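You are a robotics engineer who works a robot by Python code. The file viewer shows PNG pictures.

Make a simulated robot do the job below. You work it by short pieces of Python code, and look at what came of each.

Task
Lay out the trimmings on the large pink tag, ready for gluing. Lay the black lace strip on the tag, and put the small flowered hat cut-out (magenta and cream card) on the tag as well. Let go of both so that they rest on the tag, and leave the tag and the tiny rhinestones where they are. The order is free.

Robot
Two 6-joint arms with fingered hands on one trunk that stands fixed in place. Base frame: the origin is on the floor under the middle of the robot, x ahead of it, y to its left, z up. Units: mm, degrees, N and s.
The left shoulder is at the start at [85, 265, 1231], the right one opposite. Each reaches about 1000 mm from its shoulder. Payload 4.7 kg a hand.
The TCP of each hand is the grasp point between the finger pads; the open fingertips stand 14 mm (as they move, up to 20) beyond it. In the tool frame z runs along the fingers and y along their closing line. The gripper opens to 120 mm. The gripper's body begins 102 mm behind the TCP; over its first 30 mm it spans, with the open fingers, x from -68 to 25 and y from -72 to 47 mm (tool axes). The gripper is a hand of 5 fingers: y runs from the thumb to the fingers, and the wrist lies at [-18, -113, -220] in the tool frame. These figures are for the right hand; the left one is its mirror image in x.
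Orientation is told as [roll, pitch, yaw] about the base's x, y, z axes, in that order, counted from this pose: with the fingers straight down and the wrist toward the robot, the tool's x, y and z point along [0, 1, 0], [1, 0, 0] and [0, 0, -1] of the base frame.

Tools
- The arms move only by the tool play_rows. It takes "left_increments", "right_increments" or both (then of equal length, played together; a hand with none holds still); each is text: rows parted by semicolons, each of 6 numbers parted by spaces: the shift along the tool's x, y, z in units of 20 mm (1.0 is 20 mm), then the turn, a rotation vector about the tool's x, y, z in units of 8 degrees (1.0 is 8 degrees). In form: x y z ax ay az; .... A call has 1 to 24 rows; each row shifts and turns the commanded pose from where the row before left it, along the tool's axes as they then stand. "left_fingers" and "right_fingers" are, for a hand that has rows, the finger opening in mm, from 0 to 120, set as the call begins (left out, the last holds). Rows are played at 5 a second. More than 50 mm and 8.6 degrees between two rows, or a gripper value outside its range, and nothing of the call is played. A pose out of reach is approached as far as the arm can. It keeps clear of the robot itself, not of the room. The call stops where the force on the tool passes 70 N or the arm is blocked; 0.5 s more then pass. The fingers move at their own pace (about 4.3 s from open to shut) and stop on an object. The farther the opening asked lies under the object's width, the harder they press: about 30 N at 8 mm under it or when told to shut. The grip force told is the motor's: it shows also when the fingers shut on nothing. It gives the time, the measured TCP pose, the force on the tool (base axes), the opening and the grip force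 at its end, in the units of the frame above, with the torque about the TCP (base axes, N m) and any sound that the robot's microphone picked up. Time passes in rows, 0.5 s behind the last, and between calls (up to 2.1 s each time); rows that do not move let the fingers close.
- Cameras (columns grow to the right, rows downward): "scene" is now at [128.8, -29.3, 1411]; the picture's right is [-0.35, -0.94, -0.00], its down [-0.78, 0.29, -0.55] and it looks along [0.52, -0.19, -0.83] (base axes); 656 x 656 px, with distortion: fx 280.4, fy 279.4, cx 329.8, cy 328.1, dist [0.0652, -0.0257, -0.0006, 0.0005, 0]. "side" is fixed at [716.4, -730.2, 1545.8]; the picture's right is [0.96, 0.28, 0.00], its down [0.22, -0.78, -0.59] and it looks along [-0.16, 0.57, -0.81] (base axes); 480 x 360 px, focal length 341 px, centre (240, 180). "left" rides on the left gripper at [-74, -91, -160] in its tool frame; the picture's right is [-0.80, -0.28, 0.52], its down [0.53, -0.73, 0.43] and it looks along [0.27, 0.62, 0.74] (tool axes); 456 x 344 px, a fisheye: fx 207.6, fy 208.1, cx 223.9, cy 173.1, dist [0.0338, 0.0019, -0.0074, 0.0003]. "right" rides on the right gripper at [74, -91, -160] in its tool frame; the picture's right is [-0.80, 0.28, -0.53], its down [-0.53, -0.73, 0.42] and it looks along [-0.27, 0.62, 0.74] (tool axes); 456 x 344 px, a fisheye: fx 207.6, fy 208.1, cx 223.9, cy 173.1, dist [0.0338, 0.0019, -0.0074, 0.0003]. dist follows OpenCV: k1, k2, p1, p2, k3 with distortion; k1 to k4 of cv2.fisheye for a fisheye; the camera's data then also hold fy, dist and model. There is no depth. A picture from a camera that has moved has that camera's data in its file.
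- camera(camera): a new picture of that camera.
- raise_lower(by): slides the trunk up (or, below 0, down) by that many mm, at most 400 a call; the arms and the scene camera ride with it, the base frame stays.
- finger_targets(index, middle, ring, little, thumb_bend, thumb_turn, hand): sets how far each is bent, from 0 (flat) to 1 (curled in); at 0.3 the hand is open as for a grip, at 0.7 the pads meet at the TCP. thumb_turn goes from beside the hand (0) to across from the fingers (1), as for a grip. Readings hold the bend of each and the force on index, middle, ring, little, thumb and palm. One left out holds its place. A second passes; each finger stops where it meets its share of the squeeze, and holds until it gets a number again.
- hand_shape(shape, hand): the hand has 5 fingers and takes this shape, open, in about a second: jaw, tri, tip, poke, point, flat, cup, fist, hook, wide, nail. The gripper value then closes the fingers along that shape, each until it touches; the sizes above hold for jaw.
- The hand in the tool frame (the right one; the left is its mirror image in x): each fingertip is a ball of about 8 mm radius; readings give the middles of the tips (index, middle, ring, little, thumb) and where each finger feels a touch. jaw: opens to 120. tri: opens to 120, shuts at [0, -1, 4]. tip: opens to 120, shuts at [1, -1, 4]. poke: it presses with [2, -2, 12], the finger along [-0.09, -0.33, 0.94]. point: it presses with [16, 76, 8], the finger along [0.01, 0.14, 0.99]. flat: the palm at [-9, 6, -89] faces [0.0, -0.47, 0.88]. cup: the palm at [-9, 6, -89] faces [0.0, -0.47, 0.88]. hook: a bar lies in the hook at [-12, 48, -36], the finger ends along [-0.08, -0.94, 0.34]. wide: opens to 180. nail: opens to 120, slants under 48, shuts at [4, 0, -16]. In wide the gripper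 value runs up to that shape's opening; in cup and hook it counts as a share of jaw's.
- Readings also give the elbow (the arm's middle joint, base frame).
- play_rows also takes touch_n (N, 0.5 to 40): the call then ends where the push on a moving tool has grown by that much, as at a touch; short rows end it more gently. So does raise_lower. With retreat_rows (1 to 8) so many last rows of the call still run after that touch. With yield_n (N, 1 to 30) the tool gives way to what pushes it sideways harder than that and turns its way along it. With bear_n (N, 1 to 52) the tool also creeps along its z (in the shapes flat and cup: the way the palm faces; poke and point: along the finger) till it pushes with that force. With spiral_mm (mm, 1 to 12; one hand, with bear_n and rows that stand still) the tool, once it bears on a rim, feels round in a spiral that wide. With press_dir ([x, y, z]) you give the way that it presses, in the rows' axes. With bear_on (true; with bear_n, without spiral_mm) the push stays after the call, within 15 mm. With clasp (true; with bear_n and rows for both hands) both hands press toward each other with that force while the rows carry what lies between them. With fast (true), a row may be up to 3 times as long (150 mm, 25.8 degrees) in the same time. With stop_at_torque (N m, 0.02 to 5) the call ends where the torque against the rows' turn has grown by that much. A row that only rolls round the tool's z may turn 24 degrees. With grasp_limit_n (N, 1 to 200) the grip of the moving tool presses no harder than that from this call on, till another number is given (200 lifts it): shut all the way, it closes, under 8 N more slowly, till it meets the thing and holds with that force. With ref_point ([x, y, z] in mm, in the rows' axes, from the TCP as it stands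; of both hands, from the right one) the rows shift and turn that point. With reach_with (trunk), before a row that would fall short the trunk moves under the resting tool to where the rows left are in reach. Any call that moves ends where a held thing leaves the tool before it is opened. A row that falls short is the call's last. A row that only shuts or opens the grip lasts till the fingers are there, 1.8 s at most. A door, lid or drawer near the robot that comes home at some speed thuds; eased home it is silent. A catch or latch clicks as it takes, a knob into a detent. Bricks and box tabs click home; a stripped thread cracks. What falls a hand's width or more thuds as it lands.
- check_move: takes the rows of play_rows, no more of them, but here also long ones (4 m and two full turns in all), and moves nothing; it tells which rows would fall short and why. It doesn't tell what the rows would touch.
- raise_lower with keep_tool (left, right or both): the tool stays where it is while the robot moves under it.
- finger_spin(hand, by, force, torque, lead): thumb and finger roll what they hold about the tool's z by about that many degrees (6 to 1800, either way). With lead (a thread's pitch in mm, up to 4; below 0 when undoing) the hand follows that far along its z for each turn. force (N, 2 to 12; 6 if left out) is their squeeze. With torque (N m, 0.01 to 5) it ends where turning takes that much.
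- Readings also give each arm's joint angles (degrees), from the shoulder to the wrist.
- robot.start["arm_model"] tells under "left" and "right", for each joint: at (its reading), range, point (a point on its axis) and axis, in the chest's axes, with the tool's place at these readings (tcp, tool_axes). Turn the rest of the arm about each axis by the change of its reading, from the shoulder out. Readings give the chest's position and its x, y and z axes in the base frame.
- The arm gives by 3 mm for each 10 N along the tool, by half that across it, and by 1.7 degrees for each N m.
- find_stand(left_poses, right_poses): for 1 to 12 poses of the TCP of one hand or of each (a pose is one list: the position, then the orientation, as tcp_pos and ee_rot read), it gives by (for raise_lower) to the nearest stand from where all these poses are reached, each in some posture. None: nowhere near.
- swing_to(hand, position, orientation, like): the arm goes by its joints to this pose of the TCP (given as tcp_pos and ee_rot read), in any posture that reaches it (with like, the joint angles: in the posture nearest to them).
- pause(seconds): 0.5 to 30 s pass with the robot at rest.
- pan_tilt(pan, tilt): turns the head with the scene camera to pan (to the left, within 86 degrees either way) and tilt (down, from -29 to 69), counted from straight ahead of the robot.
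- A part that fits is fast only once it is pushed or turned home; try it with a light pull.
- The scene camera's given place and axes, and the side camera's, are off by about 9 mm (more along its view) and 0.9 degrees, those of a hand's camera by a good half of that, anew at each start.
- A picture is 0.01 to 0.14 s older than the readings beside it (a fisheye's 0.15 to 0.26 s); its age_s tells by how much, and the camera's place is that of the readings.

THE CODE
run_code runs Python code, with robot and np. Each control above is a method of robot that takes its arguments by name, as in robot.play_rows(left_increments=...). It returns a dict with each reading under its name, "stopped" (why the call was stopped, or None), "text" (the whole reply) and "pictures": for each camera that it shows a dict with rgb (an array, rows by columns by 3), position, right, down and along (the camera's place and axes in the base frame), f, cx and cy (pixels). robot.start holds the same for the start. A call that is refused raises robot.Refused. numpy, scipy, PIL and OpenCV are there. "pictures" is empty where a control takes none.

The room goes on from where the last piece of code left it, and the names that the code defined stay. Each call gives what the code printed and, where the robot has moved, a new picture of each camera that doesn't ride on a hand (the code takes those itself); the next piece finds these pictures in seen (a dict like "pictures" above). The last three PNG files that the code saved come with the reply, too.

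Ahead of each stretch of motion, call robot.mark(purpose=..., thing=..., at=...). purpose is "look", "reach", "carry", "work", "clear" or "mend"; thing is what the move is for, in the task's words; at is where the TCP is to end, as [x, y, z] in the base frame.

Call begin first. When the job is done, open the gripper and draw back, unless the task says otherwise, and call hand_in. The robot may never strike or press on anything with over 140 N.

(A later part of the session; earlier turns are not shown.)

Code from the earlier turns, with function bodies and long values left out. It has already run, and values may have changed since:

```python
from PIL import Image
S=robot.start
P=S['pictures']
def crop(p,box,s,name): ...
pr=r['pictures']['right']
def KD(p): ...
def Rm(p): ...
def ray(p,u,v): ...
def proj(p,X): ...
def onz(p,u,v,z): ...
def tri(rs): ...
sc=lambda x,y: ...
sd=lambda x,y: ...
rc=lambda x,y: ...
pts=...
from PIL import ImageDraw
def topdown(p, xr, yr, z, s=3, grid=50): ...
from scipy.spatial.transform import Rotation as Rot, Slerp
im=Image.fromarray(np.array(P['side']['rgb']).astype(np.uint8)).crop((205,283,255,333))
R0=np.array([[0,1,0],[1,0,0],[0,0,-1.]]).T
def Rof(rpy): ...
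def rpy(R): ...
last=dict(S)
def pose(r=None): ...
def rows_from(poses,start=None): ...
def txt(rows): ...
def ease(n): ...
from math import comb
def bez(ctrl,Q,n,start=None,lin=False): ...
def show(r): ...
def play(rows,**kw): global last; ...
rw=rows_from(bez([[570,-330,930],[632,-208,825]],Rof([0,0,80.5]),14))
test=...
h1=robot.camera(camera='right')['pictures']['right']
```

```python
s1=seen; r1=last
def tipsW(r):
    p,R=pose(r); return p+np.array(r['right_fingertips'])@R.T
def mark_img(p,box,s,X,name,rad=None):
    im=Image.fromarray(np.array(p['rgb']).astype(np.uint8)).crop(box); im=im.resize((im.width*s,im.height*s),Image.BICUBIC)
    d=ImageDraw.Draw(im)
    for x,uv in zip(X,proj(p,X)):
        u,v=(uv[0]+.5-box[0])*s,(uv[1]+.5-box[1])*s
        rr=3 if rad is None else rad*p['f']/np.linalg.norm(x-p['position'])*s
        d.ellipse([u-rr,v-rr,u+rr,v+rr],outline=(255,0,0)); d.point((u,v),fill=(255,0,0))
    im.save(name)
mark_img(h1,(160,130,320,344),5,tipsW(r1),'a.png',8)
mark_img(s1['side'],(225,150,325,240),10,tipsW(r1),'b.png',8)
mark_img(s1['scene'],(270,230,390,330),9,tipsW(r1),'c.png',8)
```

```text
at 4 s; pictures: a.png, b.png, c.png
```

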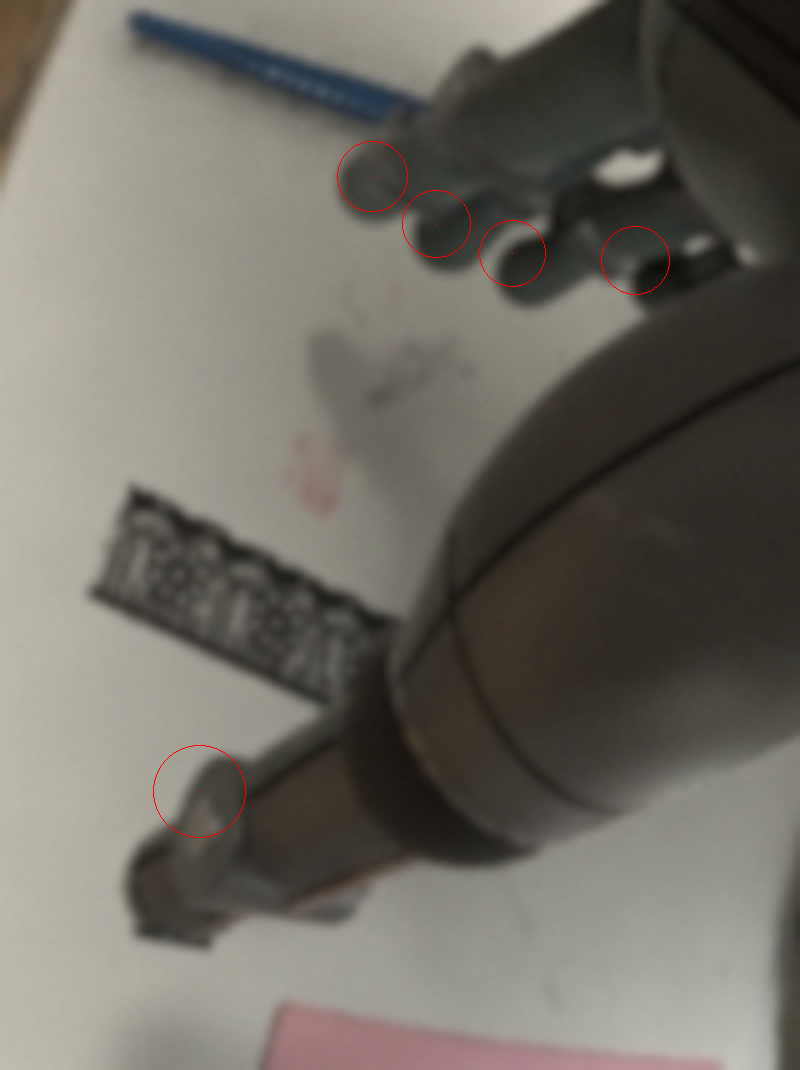

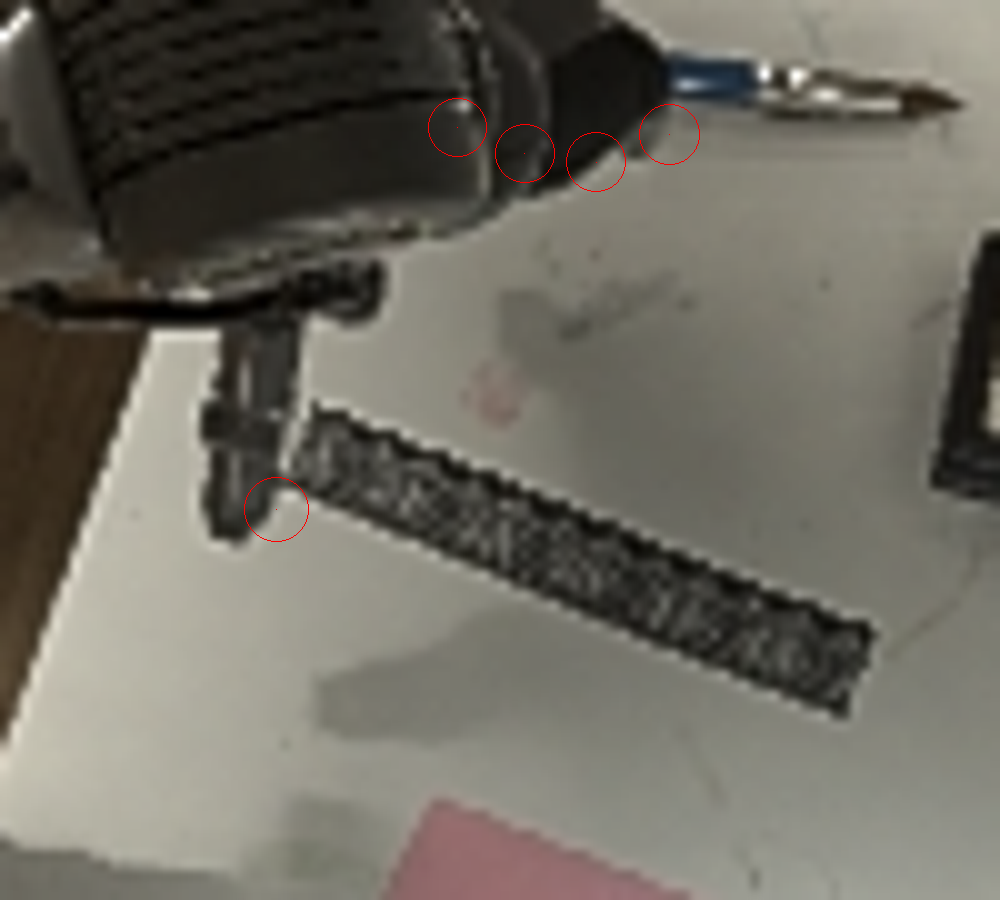

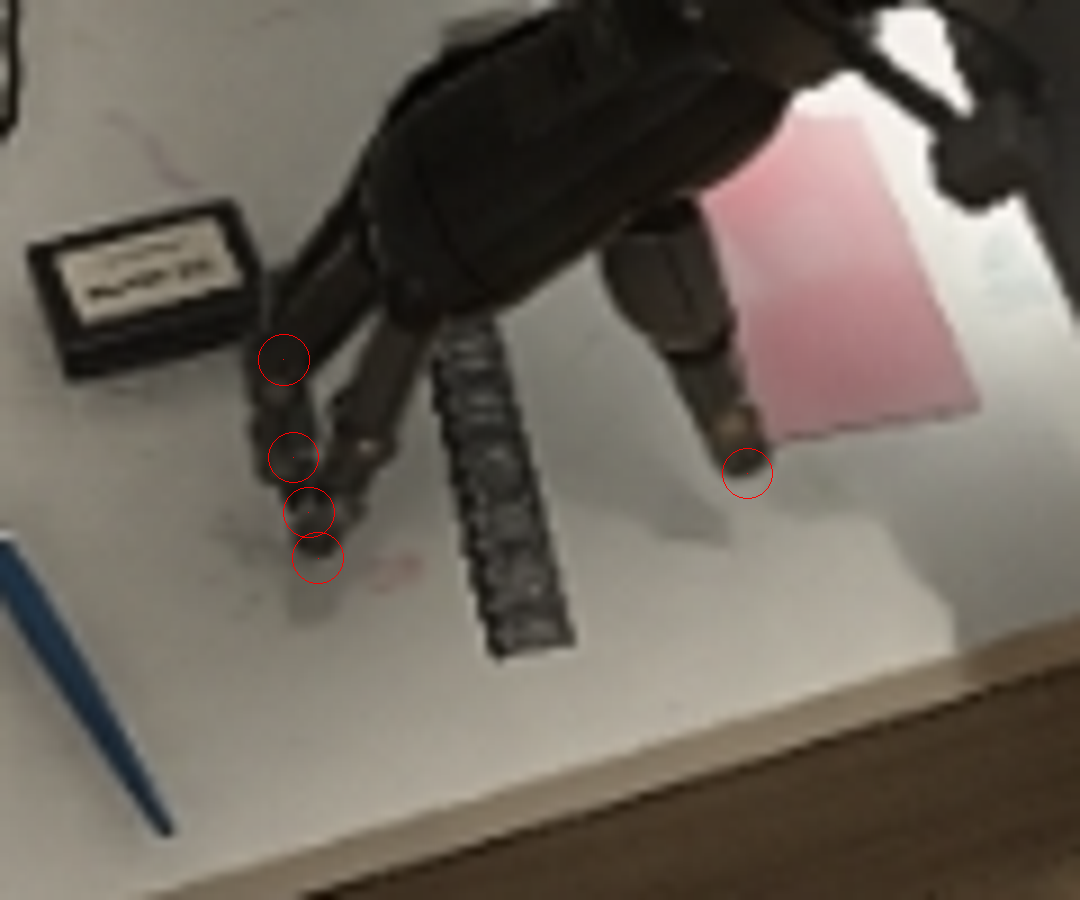

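```python
from scipy.optimize import least_squares
def cz(x,y,x0,y0,s): return (x0+x/s-.5,y0+y/s-.5)
obs=[] # (cam,pic,name or X,uv,sigma)
for k,(a,b,c) in pts.items():
    obs+= [('scene',P['scene'],k,sc(*a),.5),('side',P['side'],k,sd(*b),.5),('right',pr,k,rc(*c),1.)]
obs+=[('right',h1,'lace nl',cz(132,483,160,130,5),.7),('right',h1,'lace nr',cz(88,596,160,130,5),.7),('right',h1,'tag nl',cz(283,1001,160,130,5),.7)]
T=tipsW(r1)
for X,uv in zip(T,[(373,187),(447,238),(530,275),(663,285),(172,890)]): obs.append(('right',h1,X,cz(*uv,160,130,5),1.))
obs+=[('side',s1['side'],T[4],cz(235,510,225,150,10),.6),('scene',s1['scene'],T[4],cz(745,453,270,230,9),.6),('scene',s1['scene'],T[0],cz(318,533,270,230,9),.6)]
obs+=[('scene',s1['scene'],'lace nl',cz(493,661,270,230,9),.5),('scene',s1['scene'],'lace nr',cz(577,643,270,230,9),.5),('scene',s1['scene'],'tag nr',cz(983,405,270,230,9),.5)]
def corr(p,e):
    R=Rm(p); q=dict(p); q['position']=np.array(p['position'])+R.T@e[:3]
    R2=Rot.from_rotvec(e[3:],degrees=True).as_matrix()@R
    q['right'],q['down'],q['along']=R2; return q
cams=['scene','side','right']
def BA(obs,zprior=None):
    names=sorted({o[2] for o in obs if isinstance(o[2],str)})
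    x0=np.r_[np.zeros(18),757,np.concatenate([onz(o[1],*o[3],757)[:2] for n in names for o in [next(o for o in obs if isinstance(o[2],str) and o[2]==n)]])]
    def f(x):
        res=[]
        for c,p,n,uv,s in obs:
            i=cams.index(c); X=np.r_[x[19+2*names.index(n):21+2*names.index(n)],x[18]] if isinstance(n,str) else n
            res+=list((proj(corr(p,x[6*i:6*i+6]),X)[0]-uv)/s)
        for i,(a,b) in enumerate([(7,.7),(7,.7),(5,.5)]): res+=list(x[6*i:6*i+3]/np.array([a,a,1.6*a]))+list(x[6*i+3:6*i+6]/b)
        if zprior: res.append((x[18]-zprior[0])/zprior[1])
        return np.array(res)
    s=least_squares(f,x0,loss='soft_l1'); x=s.x
    cov=np.linalg.inv(s.jac.T@s.jac); sg=np.sqrt(np.diag(cov))
    E={c:x[6*i:6*i+6] for i,c in enumerate(cams)}
    W={n:x[19+2*i:21+2*i] for i,n in enumerate(names)}
    print(E,'z',x[18],'+-',sg[18]); print(W); print('sig',sg[19:23]); print('res',np.round(f(x)[:2*len(obs)],1))
    return E,x[18],W
E,zt,W=BA(obs)
```

```text
{'scene': array([ -0.6,   5.1, -11.5,   0.3,  -0.1,  -0. ]), 'side': array([ 6.5, -1. ,  7.7,  0.2, -0.2,  0.6]), 'right': array([ 3.6, -2.5, 22.5, -0.4,  0.7, -0.3])} z 751.4790956854775 +- 2.0857899790771164
{'gold': array([ 775.6, -468.3]), 'lace fl': array([ 782.4, -219.1]), 'lace fr': array([ 778. , -248.4]), 'lace nl': array([ 619.9, -192.6]), 'lace nr': array([ 616.4, -220.9]), 'tag fl': array([ 837.7, -324.1]), 'tag fr': array([ 825.7, -417.9]), 'tag nl': array([ 681.2, -302.4]), 'tag nr': array([ 667.6, -396.4])}
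sig [2.7 2.2 2.3 1.8]
res [ 0.4 -0.3 -0.1  0.1 -0.8 -1.   0.1 -0.1  0.5  0.2 -0.4  0.7  0.1 -0.3
 -0.  -0.2  0.   0.2 -0.1  0.5 -0.   0.1  0.3 -0.4  0.1 -0.1  0.1  0.4
 -0.7 -0.9  0.4  0.1 -0.2  0.   1.9 -0.2 -0.2 -0.3 -0.1  0.3 -0.6  0.
 -0.6 -0.1 -0.4 -0.1  1.9  0.2  0.4 -0.3  0.2 -0.1 -0.6  0.3 -0.2 -0.
  0.2 -0.2  0.   0.   0.1  0.8 -0.4  0.9 -0.3 -0.2  0.4 -0.6  0.3 -0.2
  0.1 -0.9 -0.6 -0.2  0.1  0.4  0.  -0.1 -0.3  0.5  0.   0.5]
at 4 s; pictures: none, as the robot has not moved
```

```python
hs=[robot.camera(camera='right')['pictures']['right'] for _ in range(6)]
h1a=dict(hs[0]); h1a['rgb']=np.mean([np.array(h['rgb'],float) for h in hs],0)
topdown(corr(h1a,E['right']),(595,705),(-270,-160),zt,9,10).save('a.png')
topdown(corr(P['side'],E['side']),(540,900),(-580,-160),zt,2.6,20).save('b.png')
```

```text
at 4 s; pictures: a.png, b.png
```

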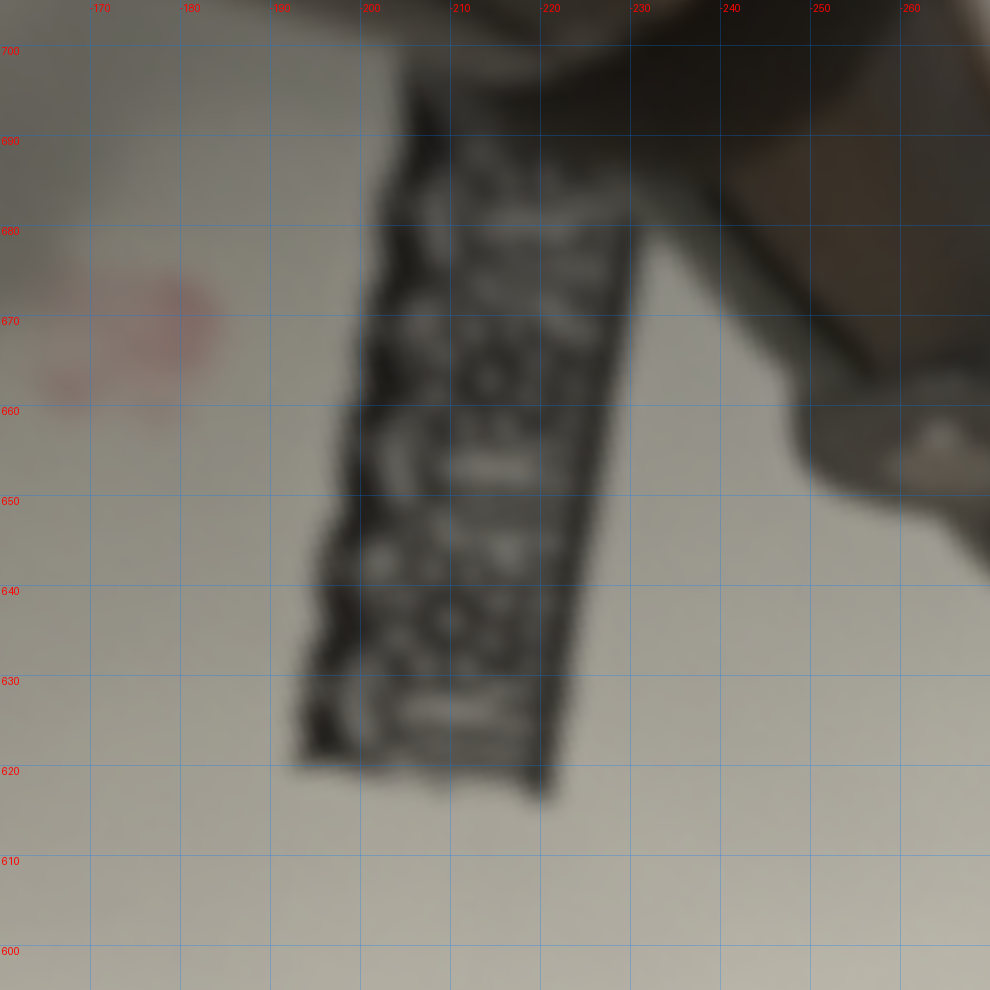

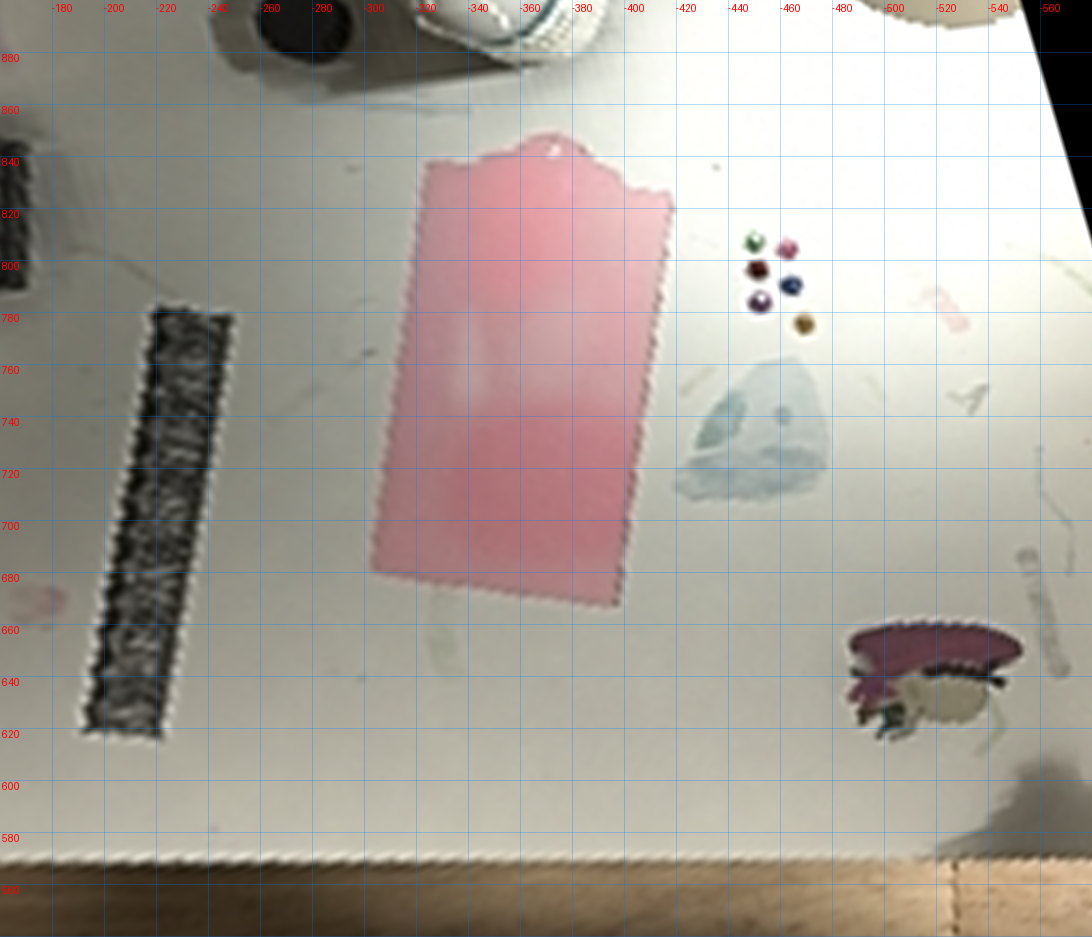

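```python
robot.mark(purpose='reach',thing='black lace strip',at=[636,-210,772])
r=robot.hand_shape(shape='nail',hand='right'); last=r; show(r)
RL=Rof([0,0,80.6])
r=play(rows_from(bez([[636,-210,774]],RL,13)),right_fingers=40)
r2=r
h2=robot.camera(camera='right')['pictures']['right']
mark_img(corr(h2,E['right']),(150,150,310,320),6,tipsW(r2),'a.png',8)
topdown(corr(h2,E['right']),(595,705),(-270,-160),zt,9,10).save('b.png')
print(tipsW(r2))
```

```text
stopped: None clock 4.9
  right_tcp_pos [629.0, -208.2, 826.5]
  right_ee_rot [-0.2, 0.3, 80.6]
  right_ft_force [0.2, -0.6, 0.4]
  right_moment [0.01, 0.0, 0.0]
  right_grip_width 114.2
  right_grip_force 0.0
  right_shape nail
  right_bend [0.31, 0.9, 0.93, 0.93, 0.31, 0.97]
  right_finger forces [0.0, 0.1, 0.0, 0.0, 0.0, 0.0]
  right_fingertips [[-0.6, 67.7, 3.1], [-10.4, -3.8, -51.1], [-29.7, -8.8, -63.2], [-43.1, -10.2, -67.0], [0.5, -69.8, 1.9]]
  right_joint angles [32.1, 17.3, 0.0, 92.4, 55.8, -104.4, -54.5]
  right_elbow [335.2, -367.0, 899.7]
  chest position [5.4, -0.7, 1225.8]
  []
stopped: None clock 8.0
  right_tcp_pos [636.2, -208.7, 773.9]
  right_ee_rot [0.1, -0.2, 80.6]
  right_ft_force [0.8, 0.0, -0.5]
  right_moment [0.02, 0.0, 0.03]
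  right_grip_width 40.2
  right_grip_force 0.1
  right_shape nail
  right_bend [0.67, 0.93, 0.95, 0.96, 0.48, 1.0]
  right_finger forces [0.0, 0.1, 0.0, 0.0, 0.1, 0.0]
  right_fingertips [[1.5, 28.6, -14.6], [-9.6, -4.1, -55.6], [-30.5, -8.0, -65.2], [-43.3, -9.7, -72.6], [1.7, -29.2, -16.1]]
  right_joint angles [30.2, 15.7, 0.0, 85.9, 53.3, -99.5, -61.3]
  right_elbow [324.7, -359.0, 889.2]
  chest position [5.4, -0.6, 1225.7]
  ["right joints allow a turn about the tool's z of: [100.0, -30.0]"]
[[ 639.4 -180.3  788.6]
 [ 645.1 -214.5  829.5]
 [ 665.1 -221.8  839. ]
 [ 677.4 -225.6  846.4]
 [ 629.8 -237.3  789.9]]
at 8 s; pictures: scene, side, a.png, b.png
```

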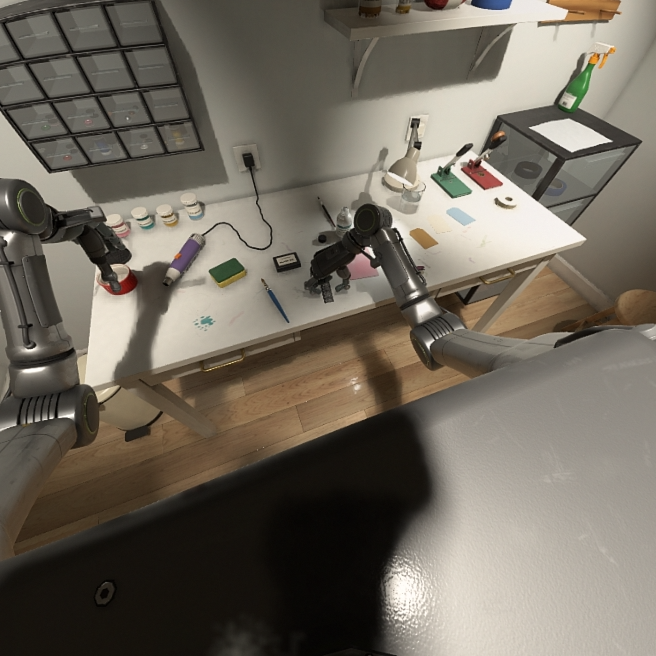

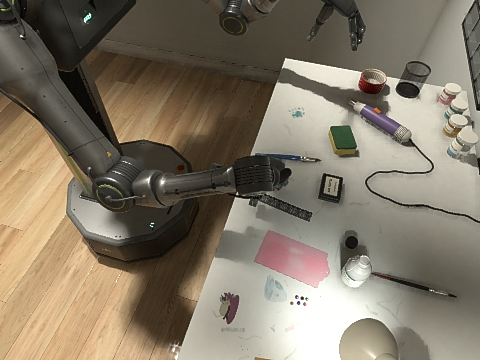

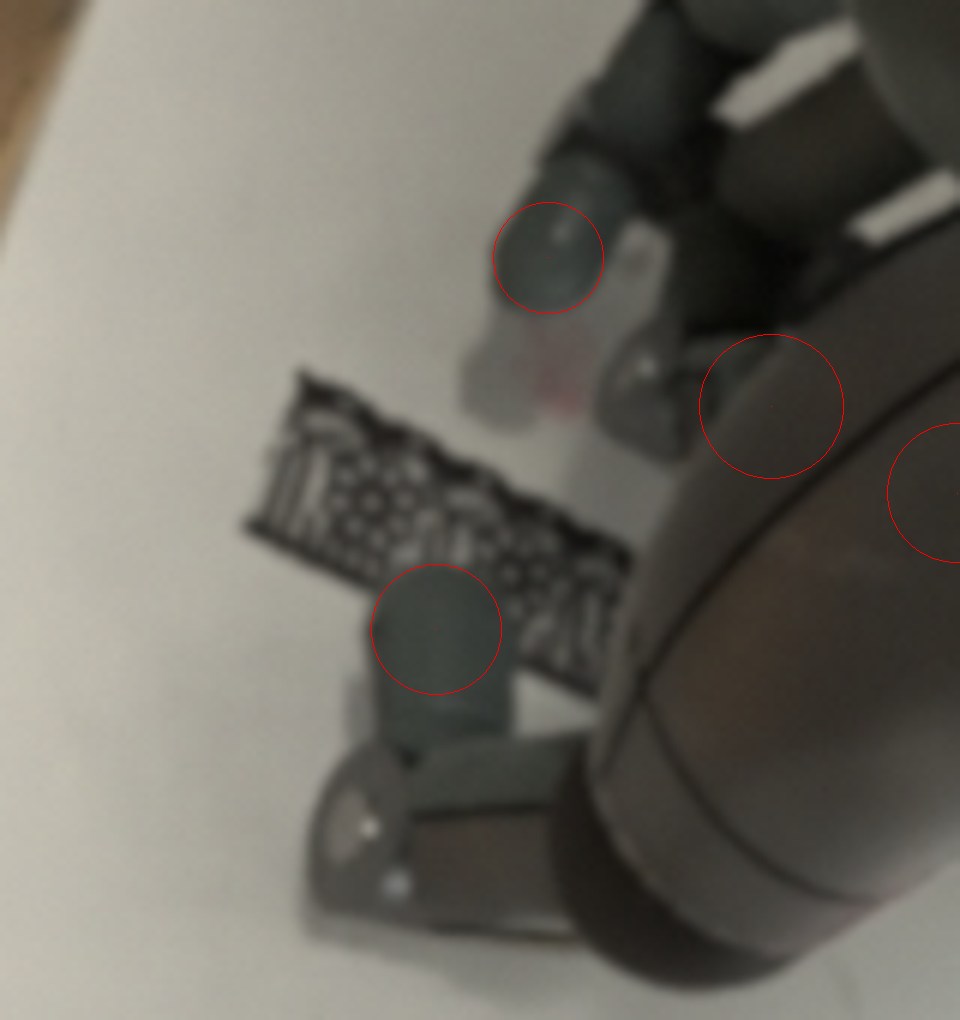

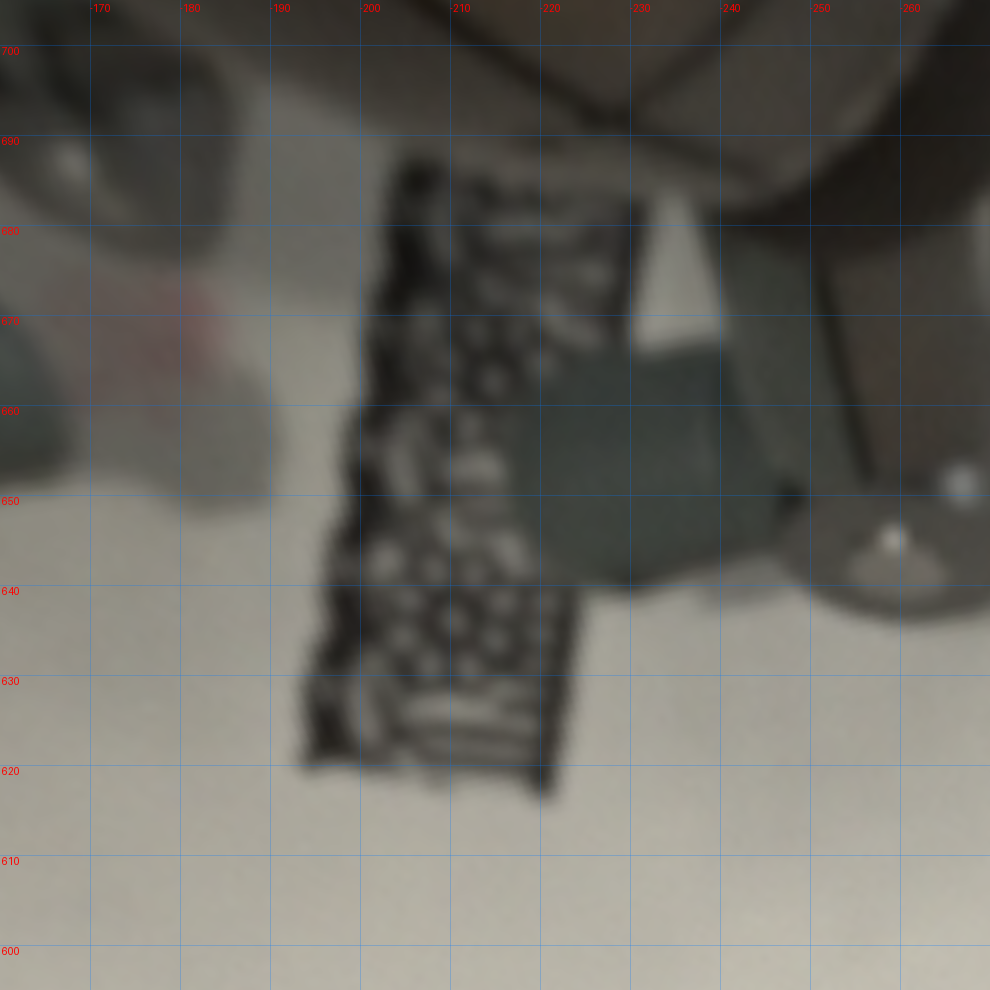

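```python
robot.mark(purpose='reach',thing='black lace strip',at=[636,-210,744])
r=play(rows_from(bez([[635.5,-209.8,754]],RL,4)))
r=play(np.tile([0,0,.07,0,0,0],(14,1)),touch_n=2.5)
r3=r
h3=robot.camera(camera='right')['pictures']['right']
mark_img(corr(h3,E['right']),(150,150,310,320),6,tipsW(r3),'a.png',8)
print(tipsW(r3))
```

```text
stopped: None clock 9.2
  right_tcp_pos [635.8, -210.8, 754.8]
  right_ee_rot [0.1, -0.2, 80.6]
  right_ft_force [-0.1, -0.4, 0.3]
  right_moment [0.01, -0.03, -0.02]
  right_grip_width 40.2
  right_grip_force 0.0
  right_shape nail
  right_bend [0.67, 0.93, 0.95, 0.96, 0.48, 1.0]
  right_finger forces [0.1, 0.0, 0.1, 0.0, 0.0, 0.0]
  right_fingertips [[1.5, 28.6, -14.6], [-9.6, -4.1, -55.6], [-30.5, -8.0, -65.2], [-43.3, -9.7, -72.6], [1.7, -29.2, -16.1]]
  right_joint angles [29.4, 15.2, 0.0, 83.9, 52.4, -97.8, -63.6]
  right_elbow [318.1, -356.2, 883.3]
  chest position [5.4, -0.6, 1225.8]
  ["right joints allow a turn about the tool's z of: [100.0, -40.0]"]
stopped: stopped in row 11 (right hand): the force on the tool changed by as much as was asked; the commanded pose now lies on the row's line, as far along as the tool got clock 11.8
  right_tcp_pos [635.4, -209.2, 744.2]
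  right_ee_rot [0.1, -0.2, 80.6]
  right_ft_force [-0.1, -0.6, 1.0]
  right_moment [0.01, 0.0, 0.0]
  right_grip_width 40.5
  right_grip_force 0.1
  right_shape nail
  right_bend [0.68, 0.93, 0.95, 0.96, 0.48, 1.0]
  right_finger forces [0.8, 0.1, 0.0, 0.0, 0.0, 0.1]
  right_fingertips [[1.5, 28.6, -14.6], [-9.6, -4.1, -55.6], [-30.5, -8.0, -65.2], [-43.3, -9.7, -72.6], [1.7, -29.2, -16.1]]
  right_touch [[6.2, 24.3, -5.7], None, None, None, None]
  right_joint angles [28.9, 14.9, 0.0, 82.7, 52.0, -96.8, -64.9]
  right_elbow [318.6, -357.8, 878.2]
  chest position [5.3, -0.5, 1225.7]
  ["right joints allow a turn about the tool's z of: [100.0, -40.0]", "stopped in row 11 (right hand): the force on the tool changed by as much as was asked; the commanded pose now lies on the row's line, as far along as the tool got"]
[[ 638.6 -180.8  758.9]
 [ 644.3 -215.   799.8]
 [ 664.3 -222.3  809.3]
 [ 676.6 -226.1  816.7]
 [ 629.  -237.8  760.2]]
at 12 s; pictures: scene, side, a.png
```

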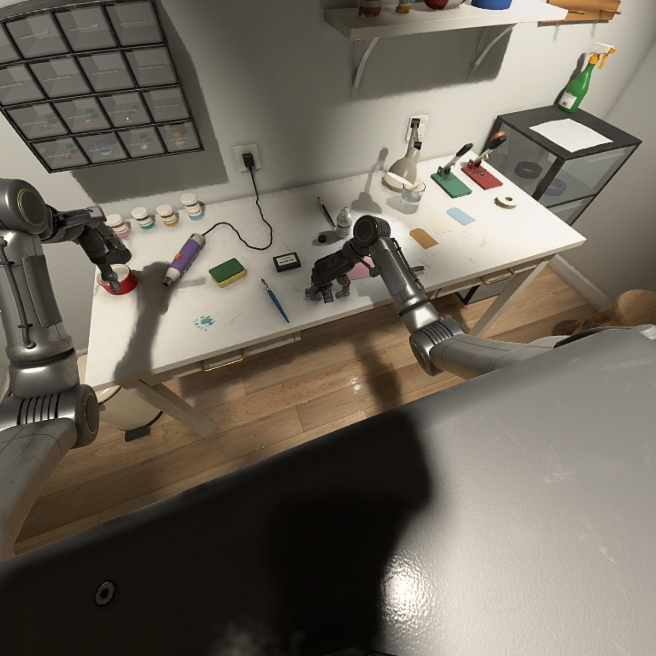

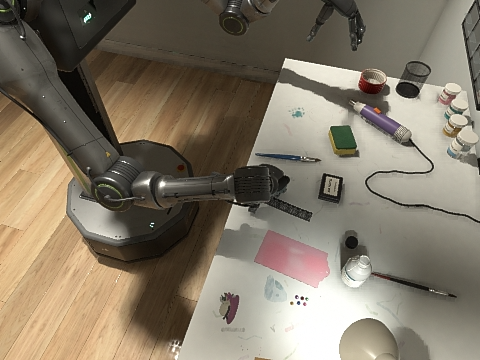

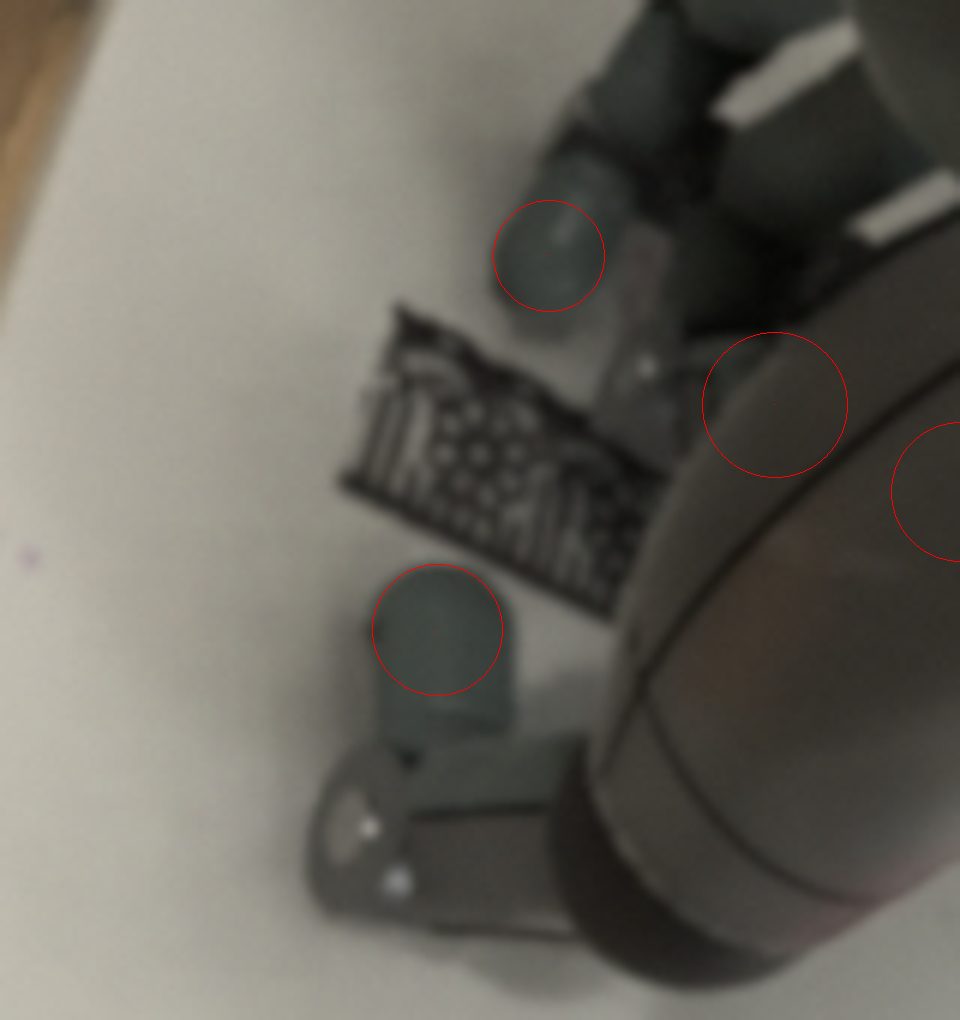

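```python
robot.mark(purpose='reach',thing='black lace strip',at=[635,-209,743])
r=play(np.zeros((3,6)),bear_n=3)
r=play(np.zeros((8,6)),bear_n=3,right_fingers=0,grasp_limit_n=5)
r4=r
def hv(name='a.png',box=(130,130,330,330),s=5):
    h=robot.camera(camera='right')['pictures']['right']; crop(h,box,s,name); return h
h4=hv()
```

```text
stopped: None clock 12.6
  right_tcp_pos [635.5, -209.0, 743.9]
  right_ee_rot [0.1, -0.2, 80.6]
  right_ft_force [0.3, 0.9, 1.9]
  right_mean force [0.06, -0.42, 1.3]
  right_moment [0.08, -0.01, -0.02]
  right_grip_width 40.2
  right_grip_force 0.0
  right_shape nail
  right_bend [0.68, 0.93, 0.95, 0.96, 0.48, 1.0]
  right_finger forces [2.8, 0.0, 0.1, 0.0, 0.0, 0.0]
  right_fingertips [[2.5, 27.9, -15.2], [-9.6, -4.1, -55.6], [-30.5, -8.0, -65.2], [-43.3, -9.7, -72.6], [1.7, -29.2, -16.1]]
  right_touch [[5.5, 23.5, -6.1], None, None, None, None]
  right_joint angles [28.9, 14.8, 0.0, 82.6, 51.9, -96.7, -64.9]
  right_elbow [318.6, -357.8, 878.2]
  chest position [5.2, -0.5, 1225.8]
  ["right joints allow a turn about the tool's z of: [100.0, -40.0]"]
stopped: None clock 16.4
  right_tcp_pos [635.5, -209.2, 744.2]
  right_ee_rot [0.1, -0.2, 80.6]
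  right_ft_force [-0.8, 1.1, 3.8]
  right_mean force [-0.09, 0.05, 3.46]
  right_moment [0.04, 0.01, 0.02]
  right_grip_width 0.2
  right_grip_force 4.9
  right_shape nail
  right_bend [0.76, 0.99, 1.0, 1.0, 0.51, 1.0]
  right_finger forces [1.6, 0.1, 0.0, 0.0, 0.0, 0.0]
  right_fingertips [[4.7, 6.0, -13.4], [-10.0, -3.5, -68.0], [-29.4, -5.9, -76.2], [-44.2, -6.3, -83.0], [3.2, -10.9, -16.0]]
  right_touch [[8.9, 1.4, -5.4], None, None, None, None]
  right_joint angles [29.0, 14.8, 0.0, 82.6, 51.9, -96.8, -64.9]
  right_elbow [316.6, -354.2, 881.8]
  chest position [5.1, -0.4, 1225.8]
  ["right joints allow a turn about the tool's z of: [100.0, -40.0]"]
at 17 s; pictures: scene, side, a.png
```

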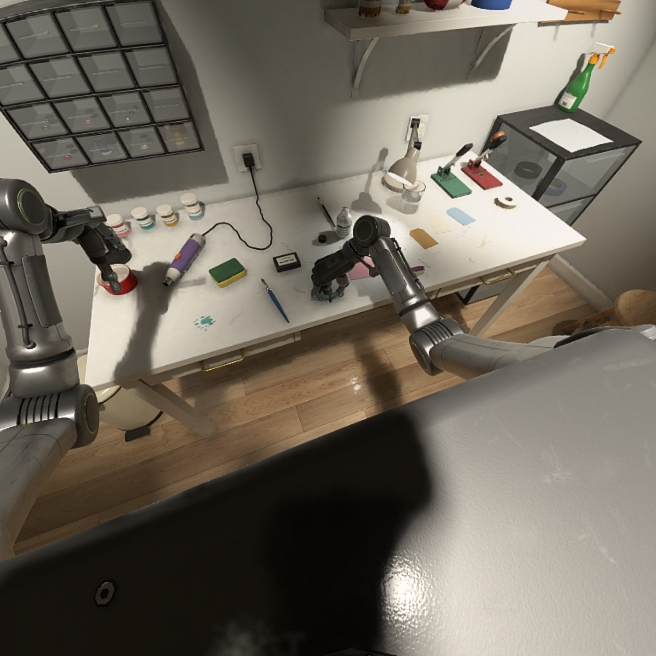

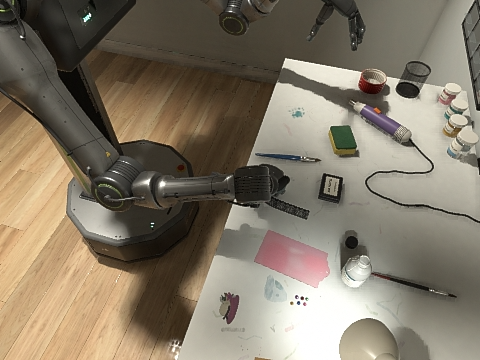

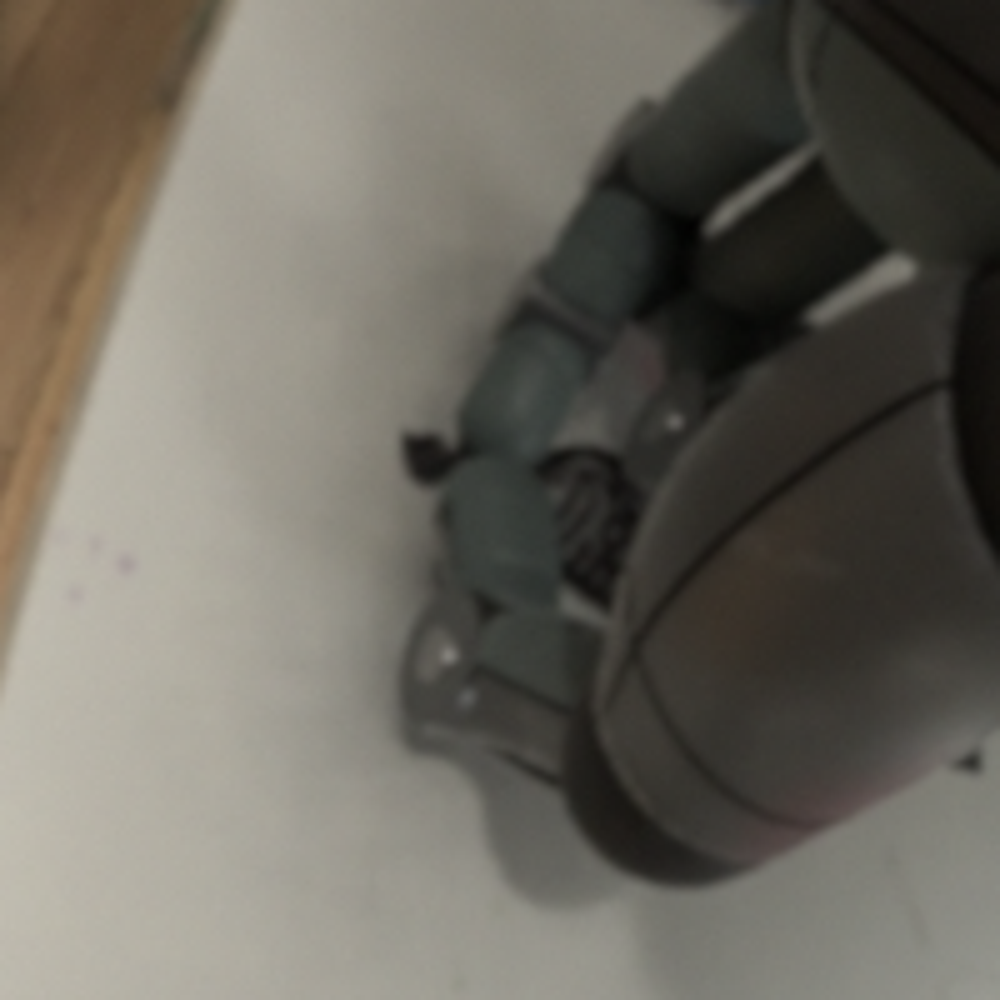

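```python
robot.mark(purpose='carry',thing='black lace strip',at=[640,-210,784])
r=play(rows_from(bez([[635.5,-209.2,764],[640,-210,784]],RL,6,lin=True)))
r5=r
h5=hv(box=(130,130,340,340))
def sv():
    a=robot.camera(camera='scene')['pictures']['scene']; b=robot.camera(camera='side')['pictures']['side']
    crop(a,(290,200,410,320),8,'b.png'); crop(b,(220,150,360,300),7,'c.png'); return a,b
s5=sv()
```

```text
stopped: None clock 18.7
  right_tcp_pos [640.9, -209.8, 782.6]
  right_ee_rot [0.1, -0.2, 80.6]
  right_ft_force [0.6, 0.4, -0.1]
  right_moment [-0.01, 0.0, -0.01]
  right_grip_width 0.2
  right_grip_force 5.3
  right_shape nail
  right_bend [0.76, 0.99, 1.0, 1.0, 0.51, 1.0]
  right_finger forces [0.0, 0.0, 0.1, 0.0, 0.1, 0.1]
  right_fingertips [[4.7, 6.0, -13.4], [-10.0, -3.5, -68.0], [-29.4, -5.9, -76.2], [-44.2, -6.3, -83.0], [3.2, -10.9, -16.0]]
  right_joint angles [31.0, 16.2, 0.0, 85.9, 53.8, -100.0, -60.7]
  right_elbow [329.9, -361.6, 894.1]
  chest position [5.5, -0.6, 1225.7]
  ["right joints allow a turn about the tool's z of: [110.0, -30.0]"]
at 19 s; pictures: scene, side, a.png, b.png, c.png
```

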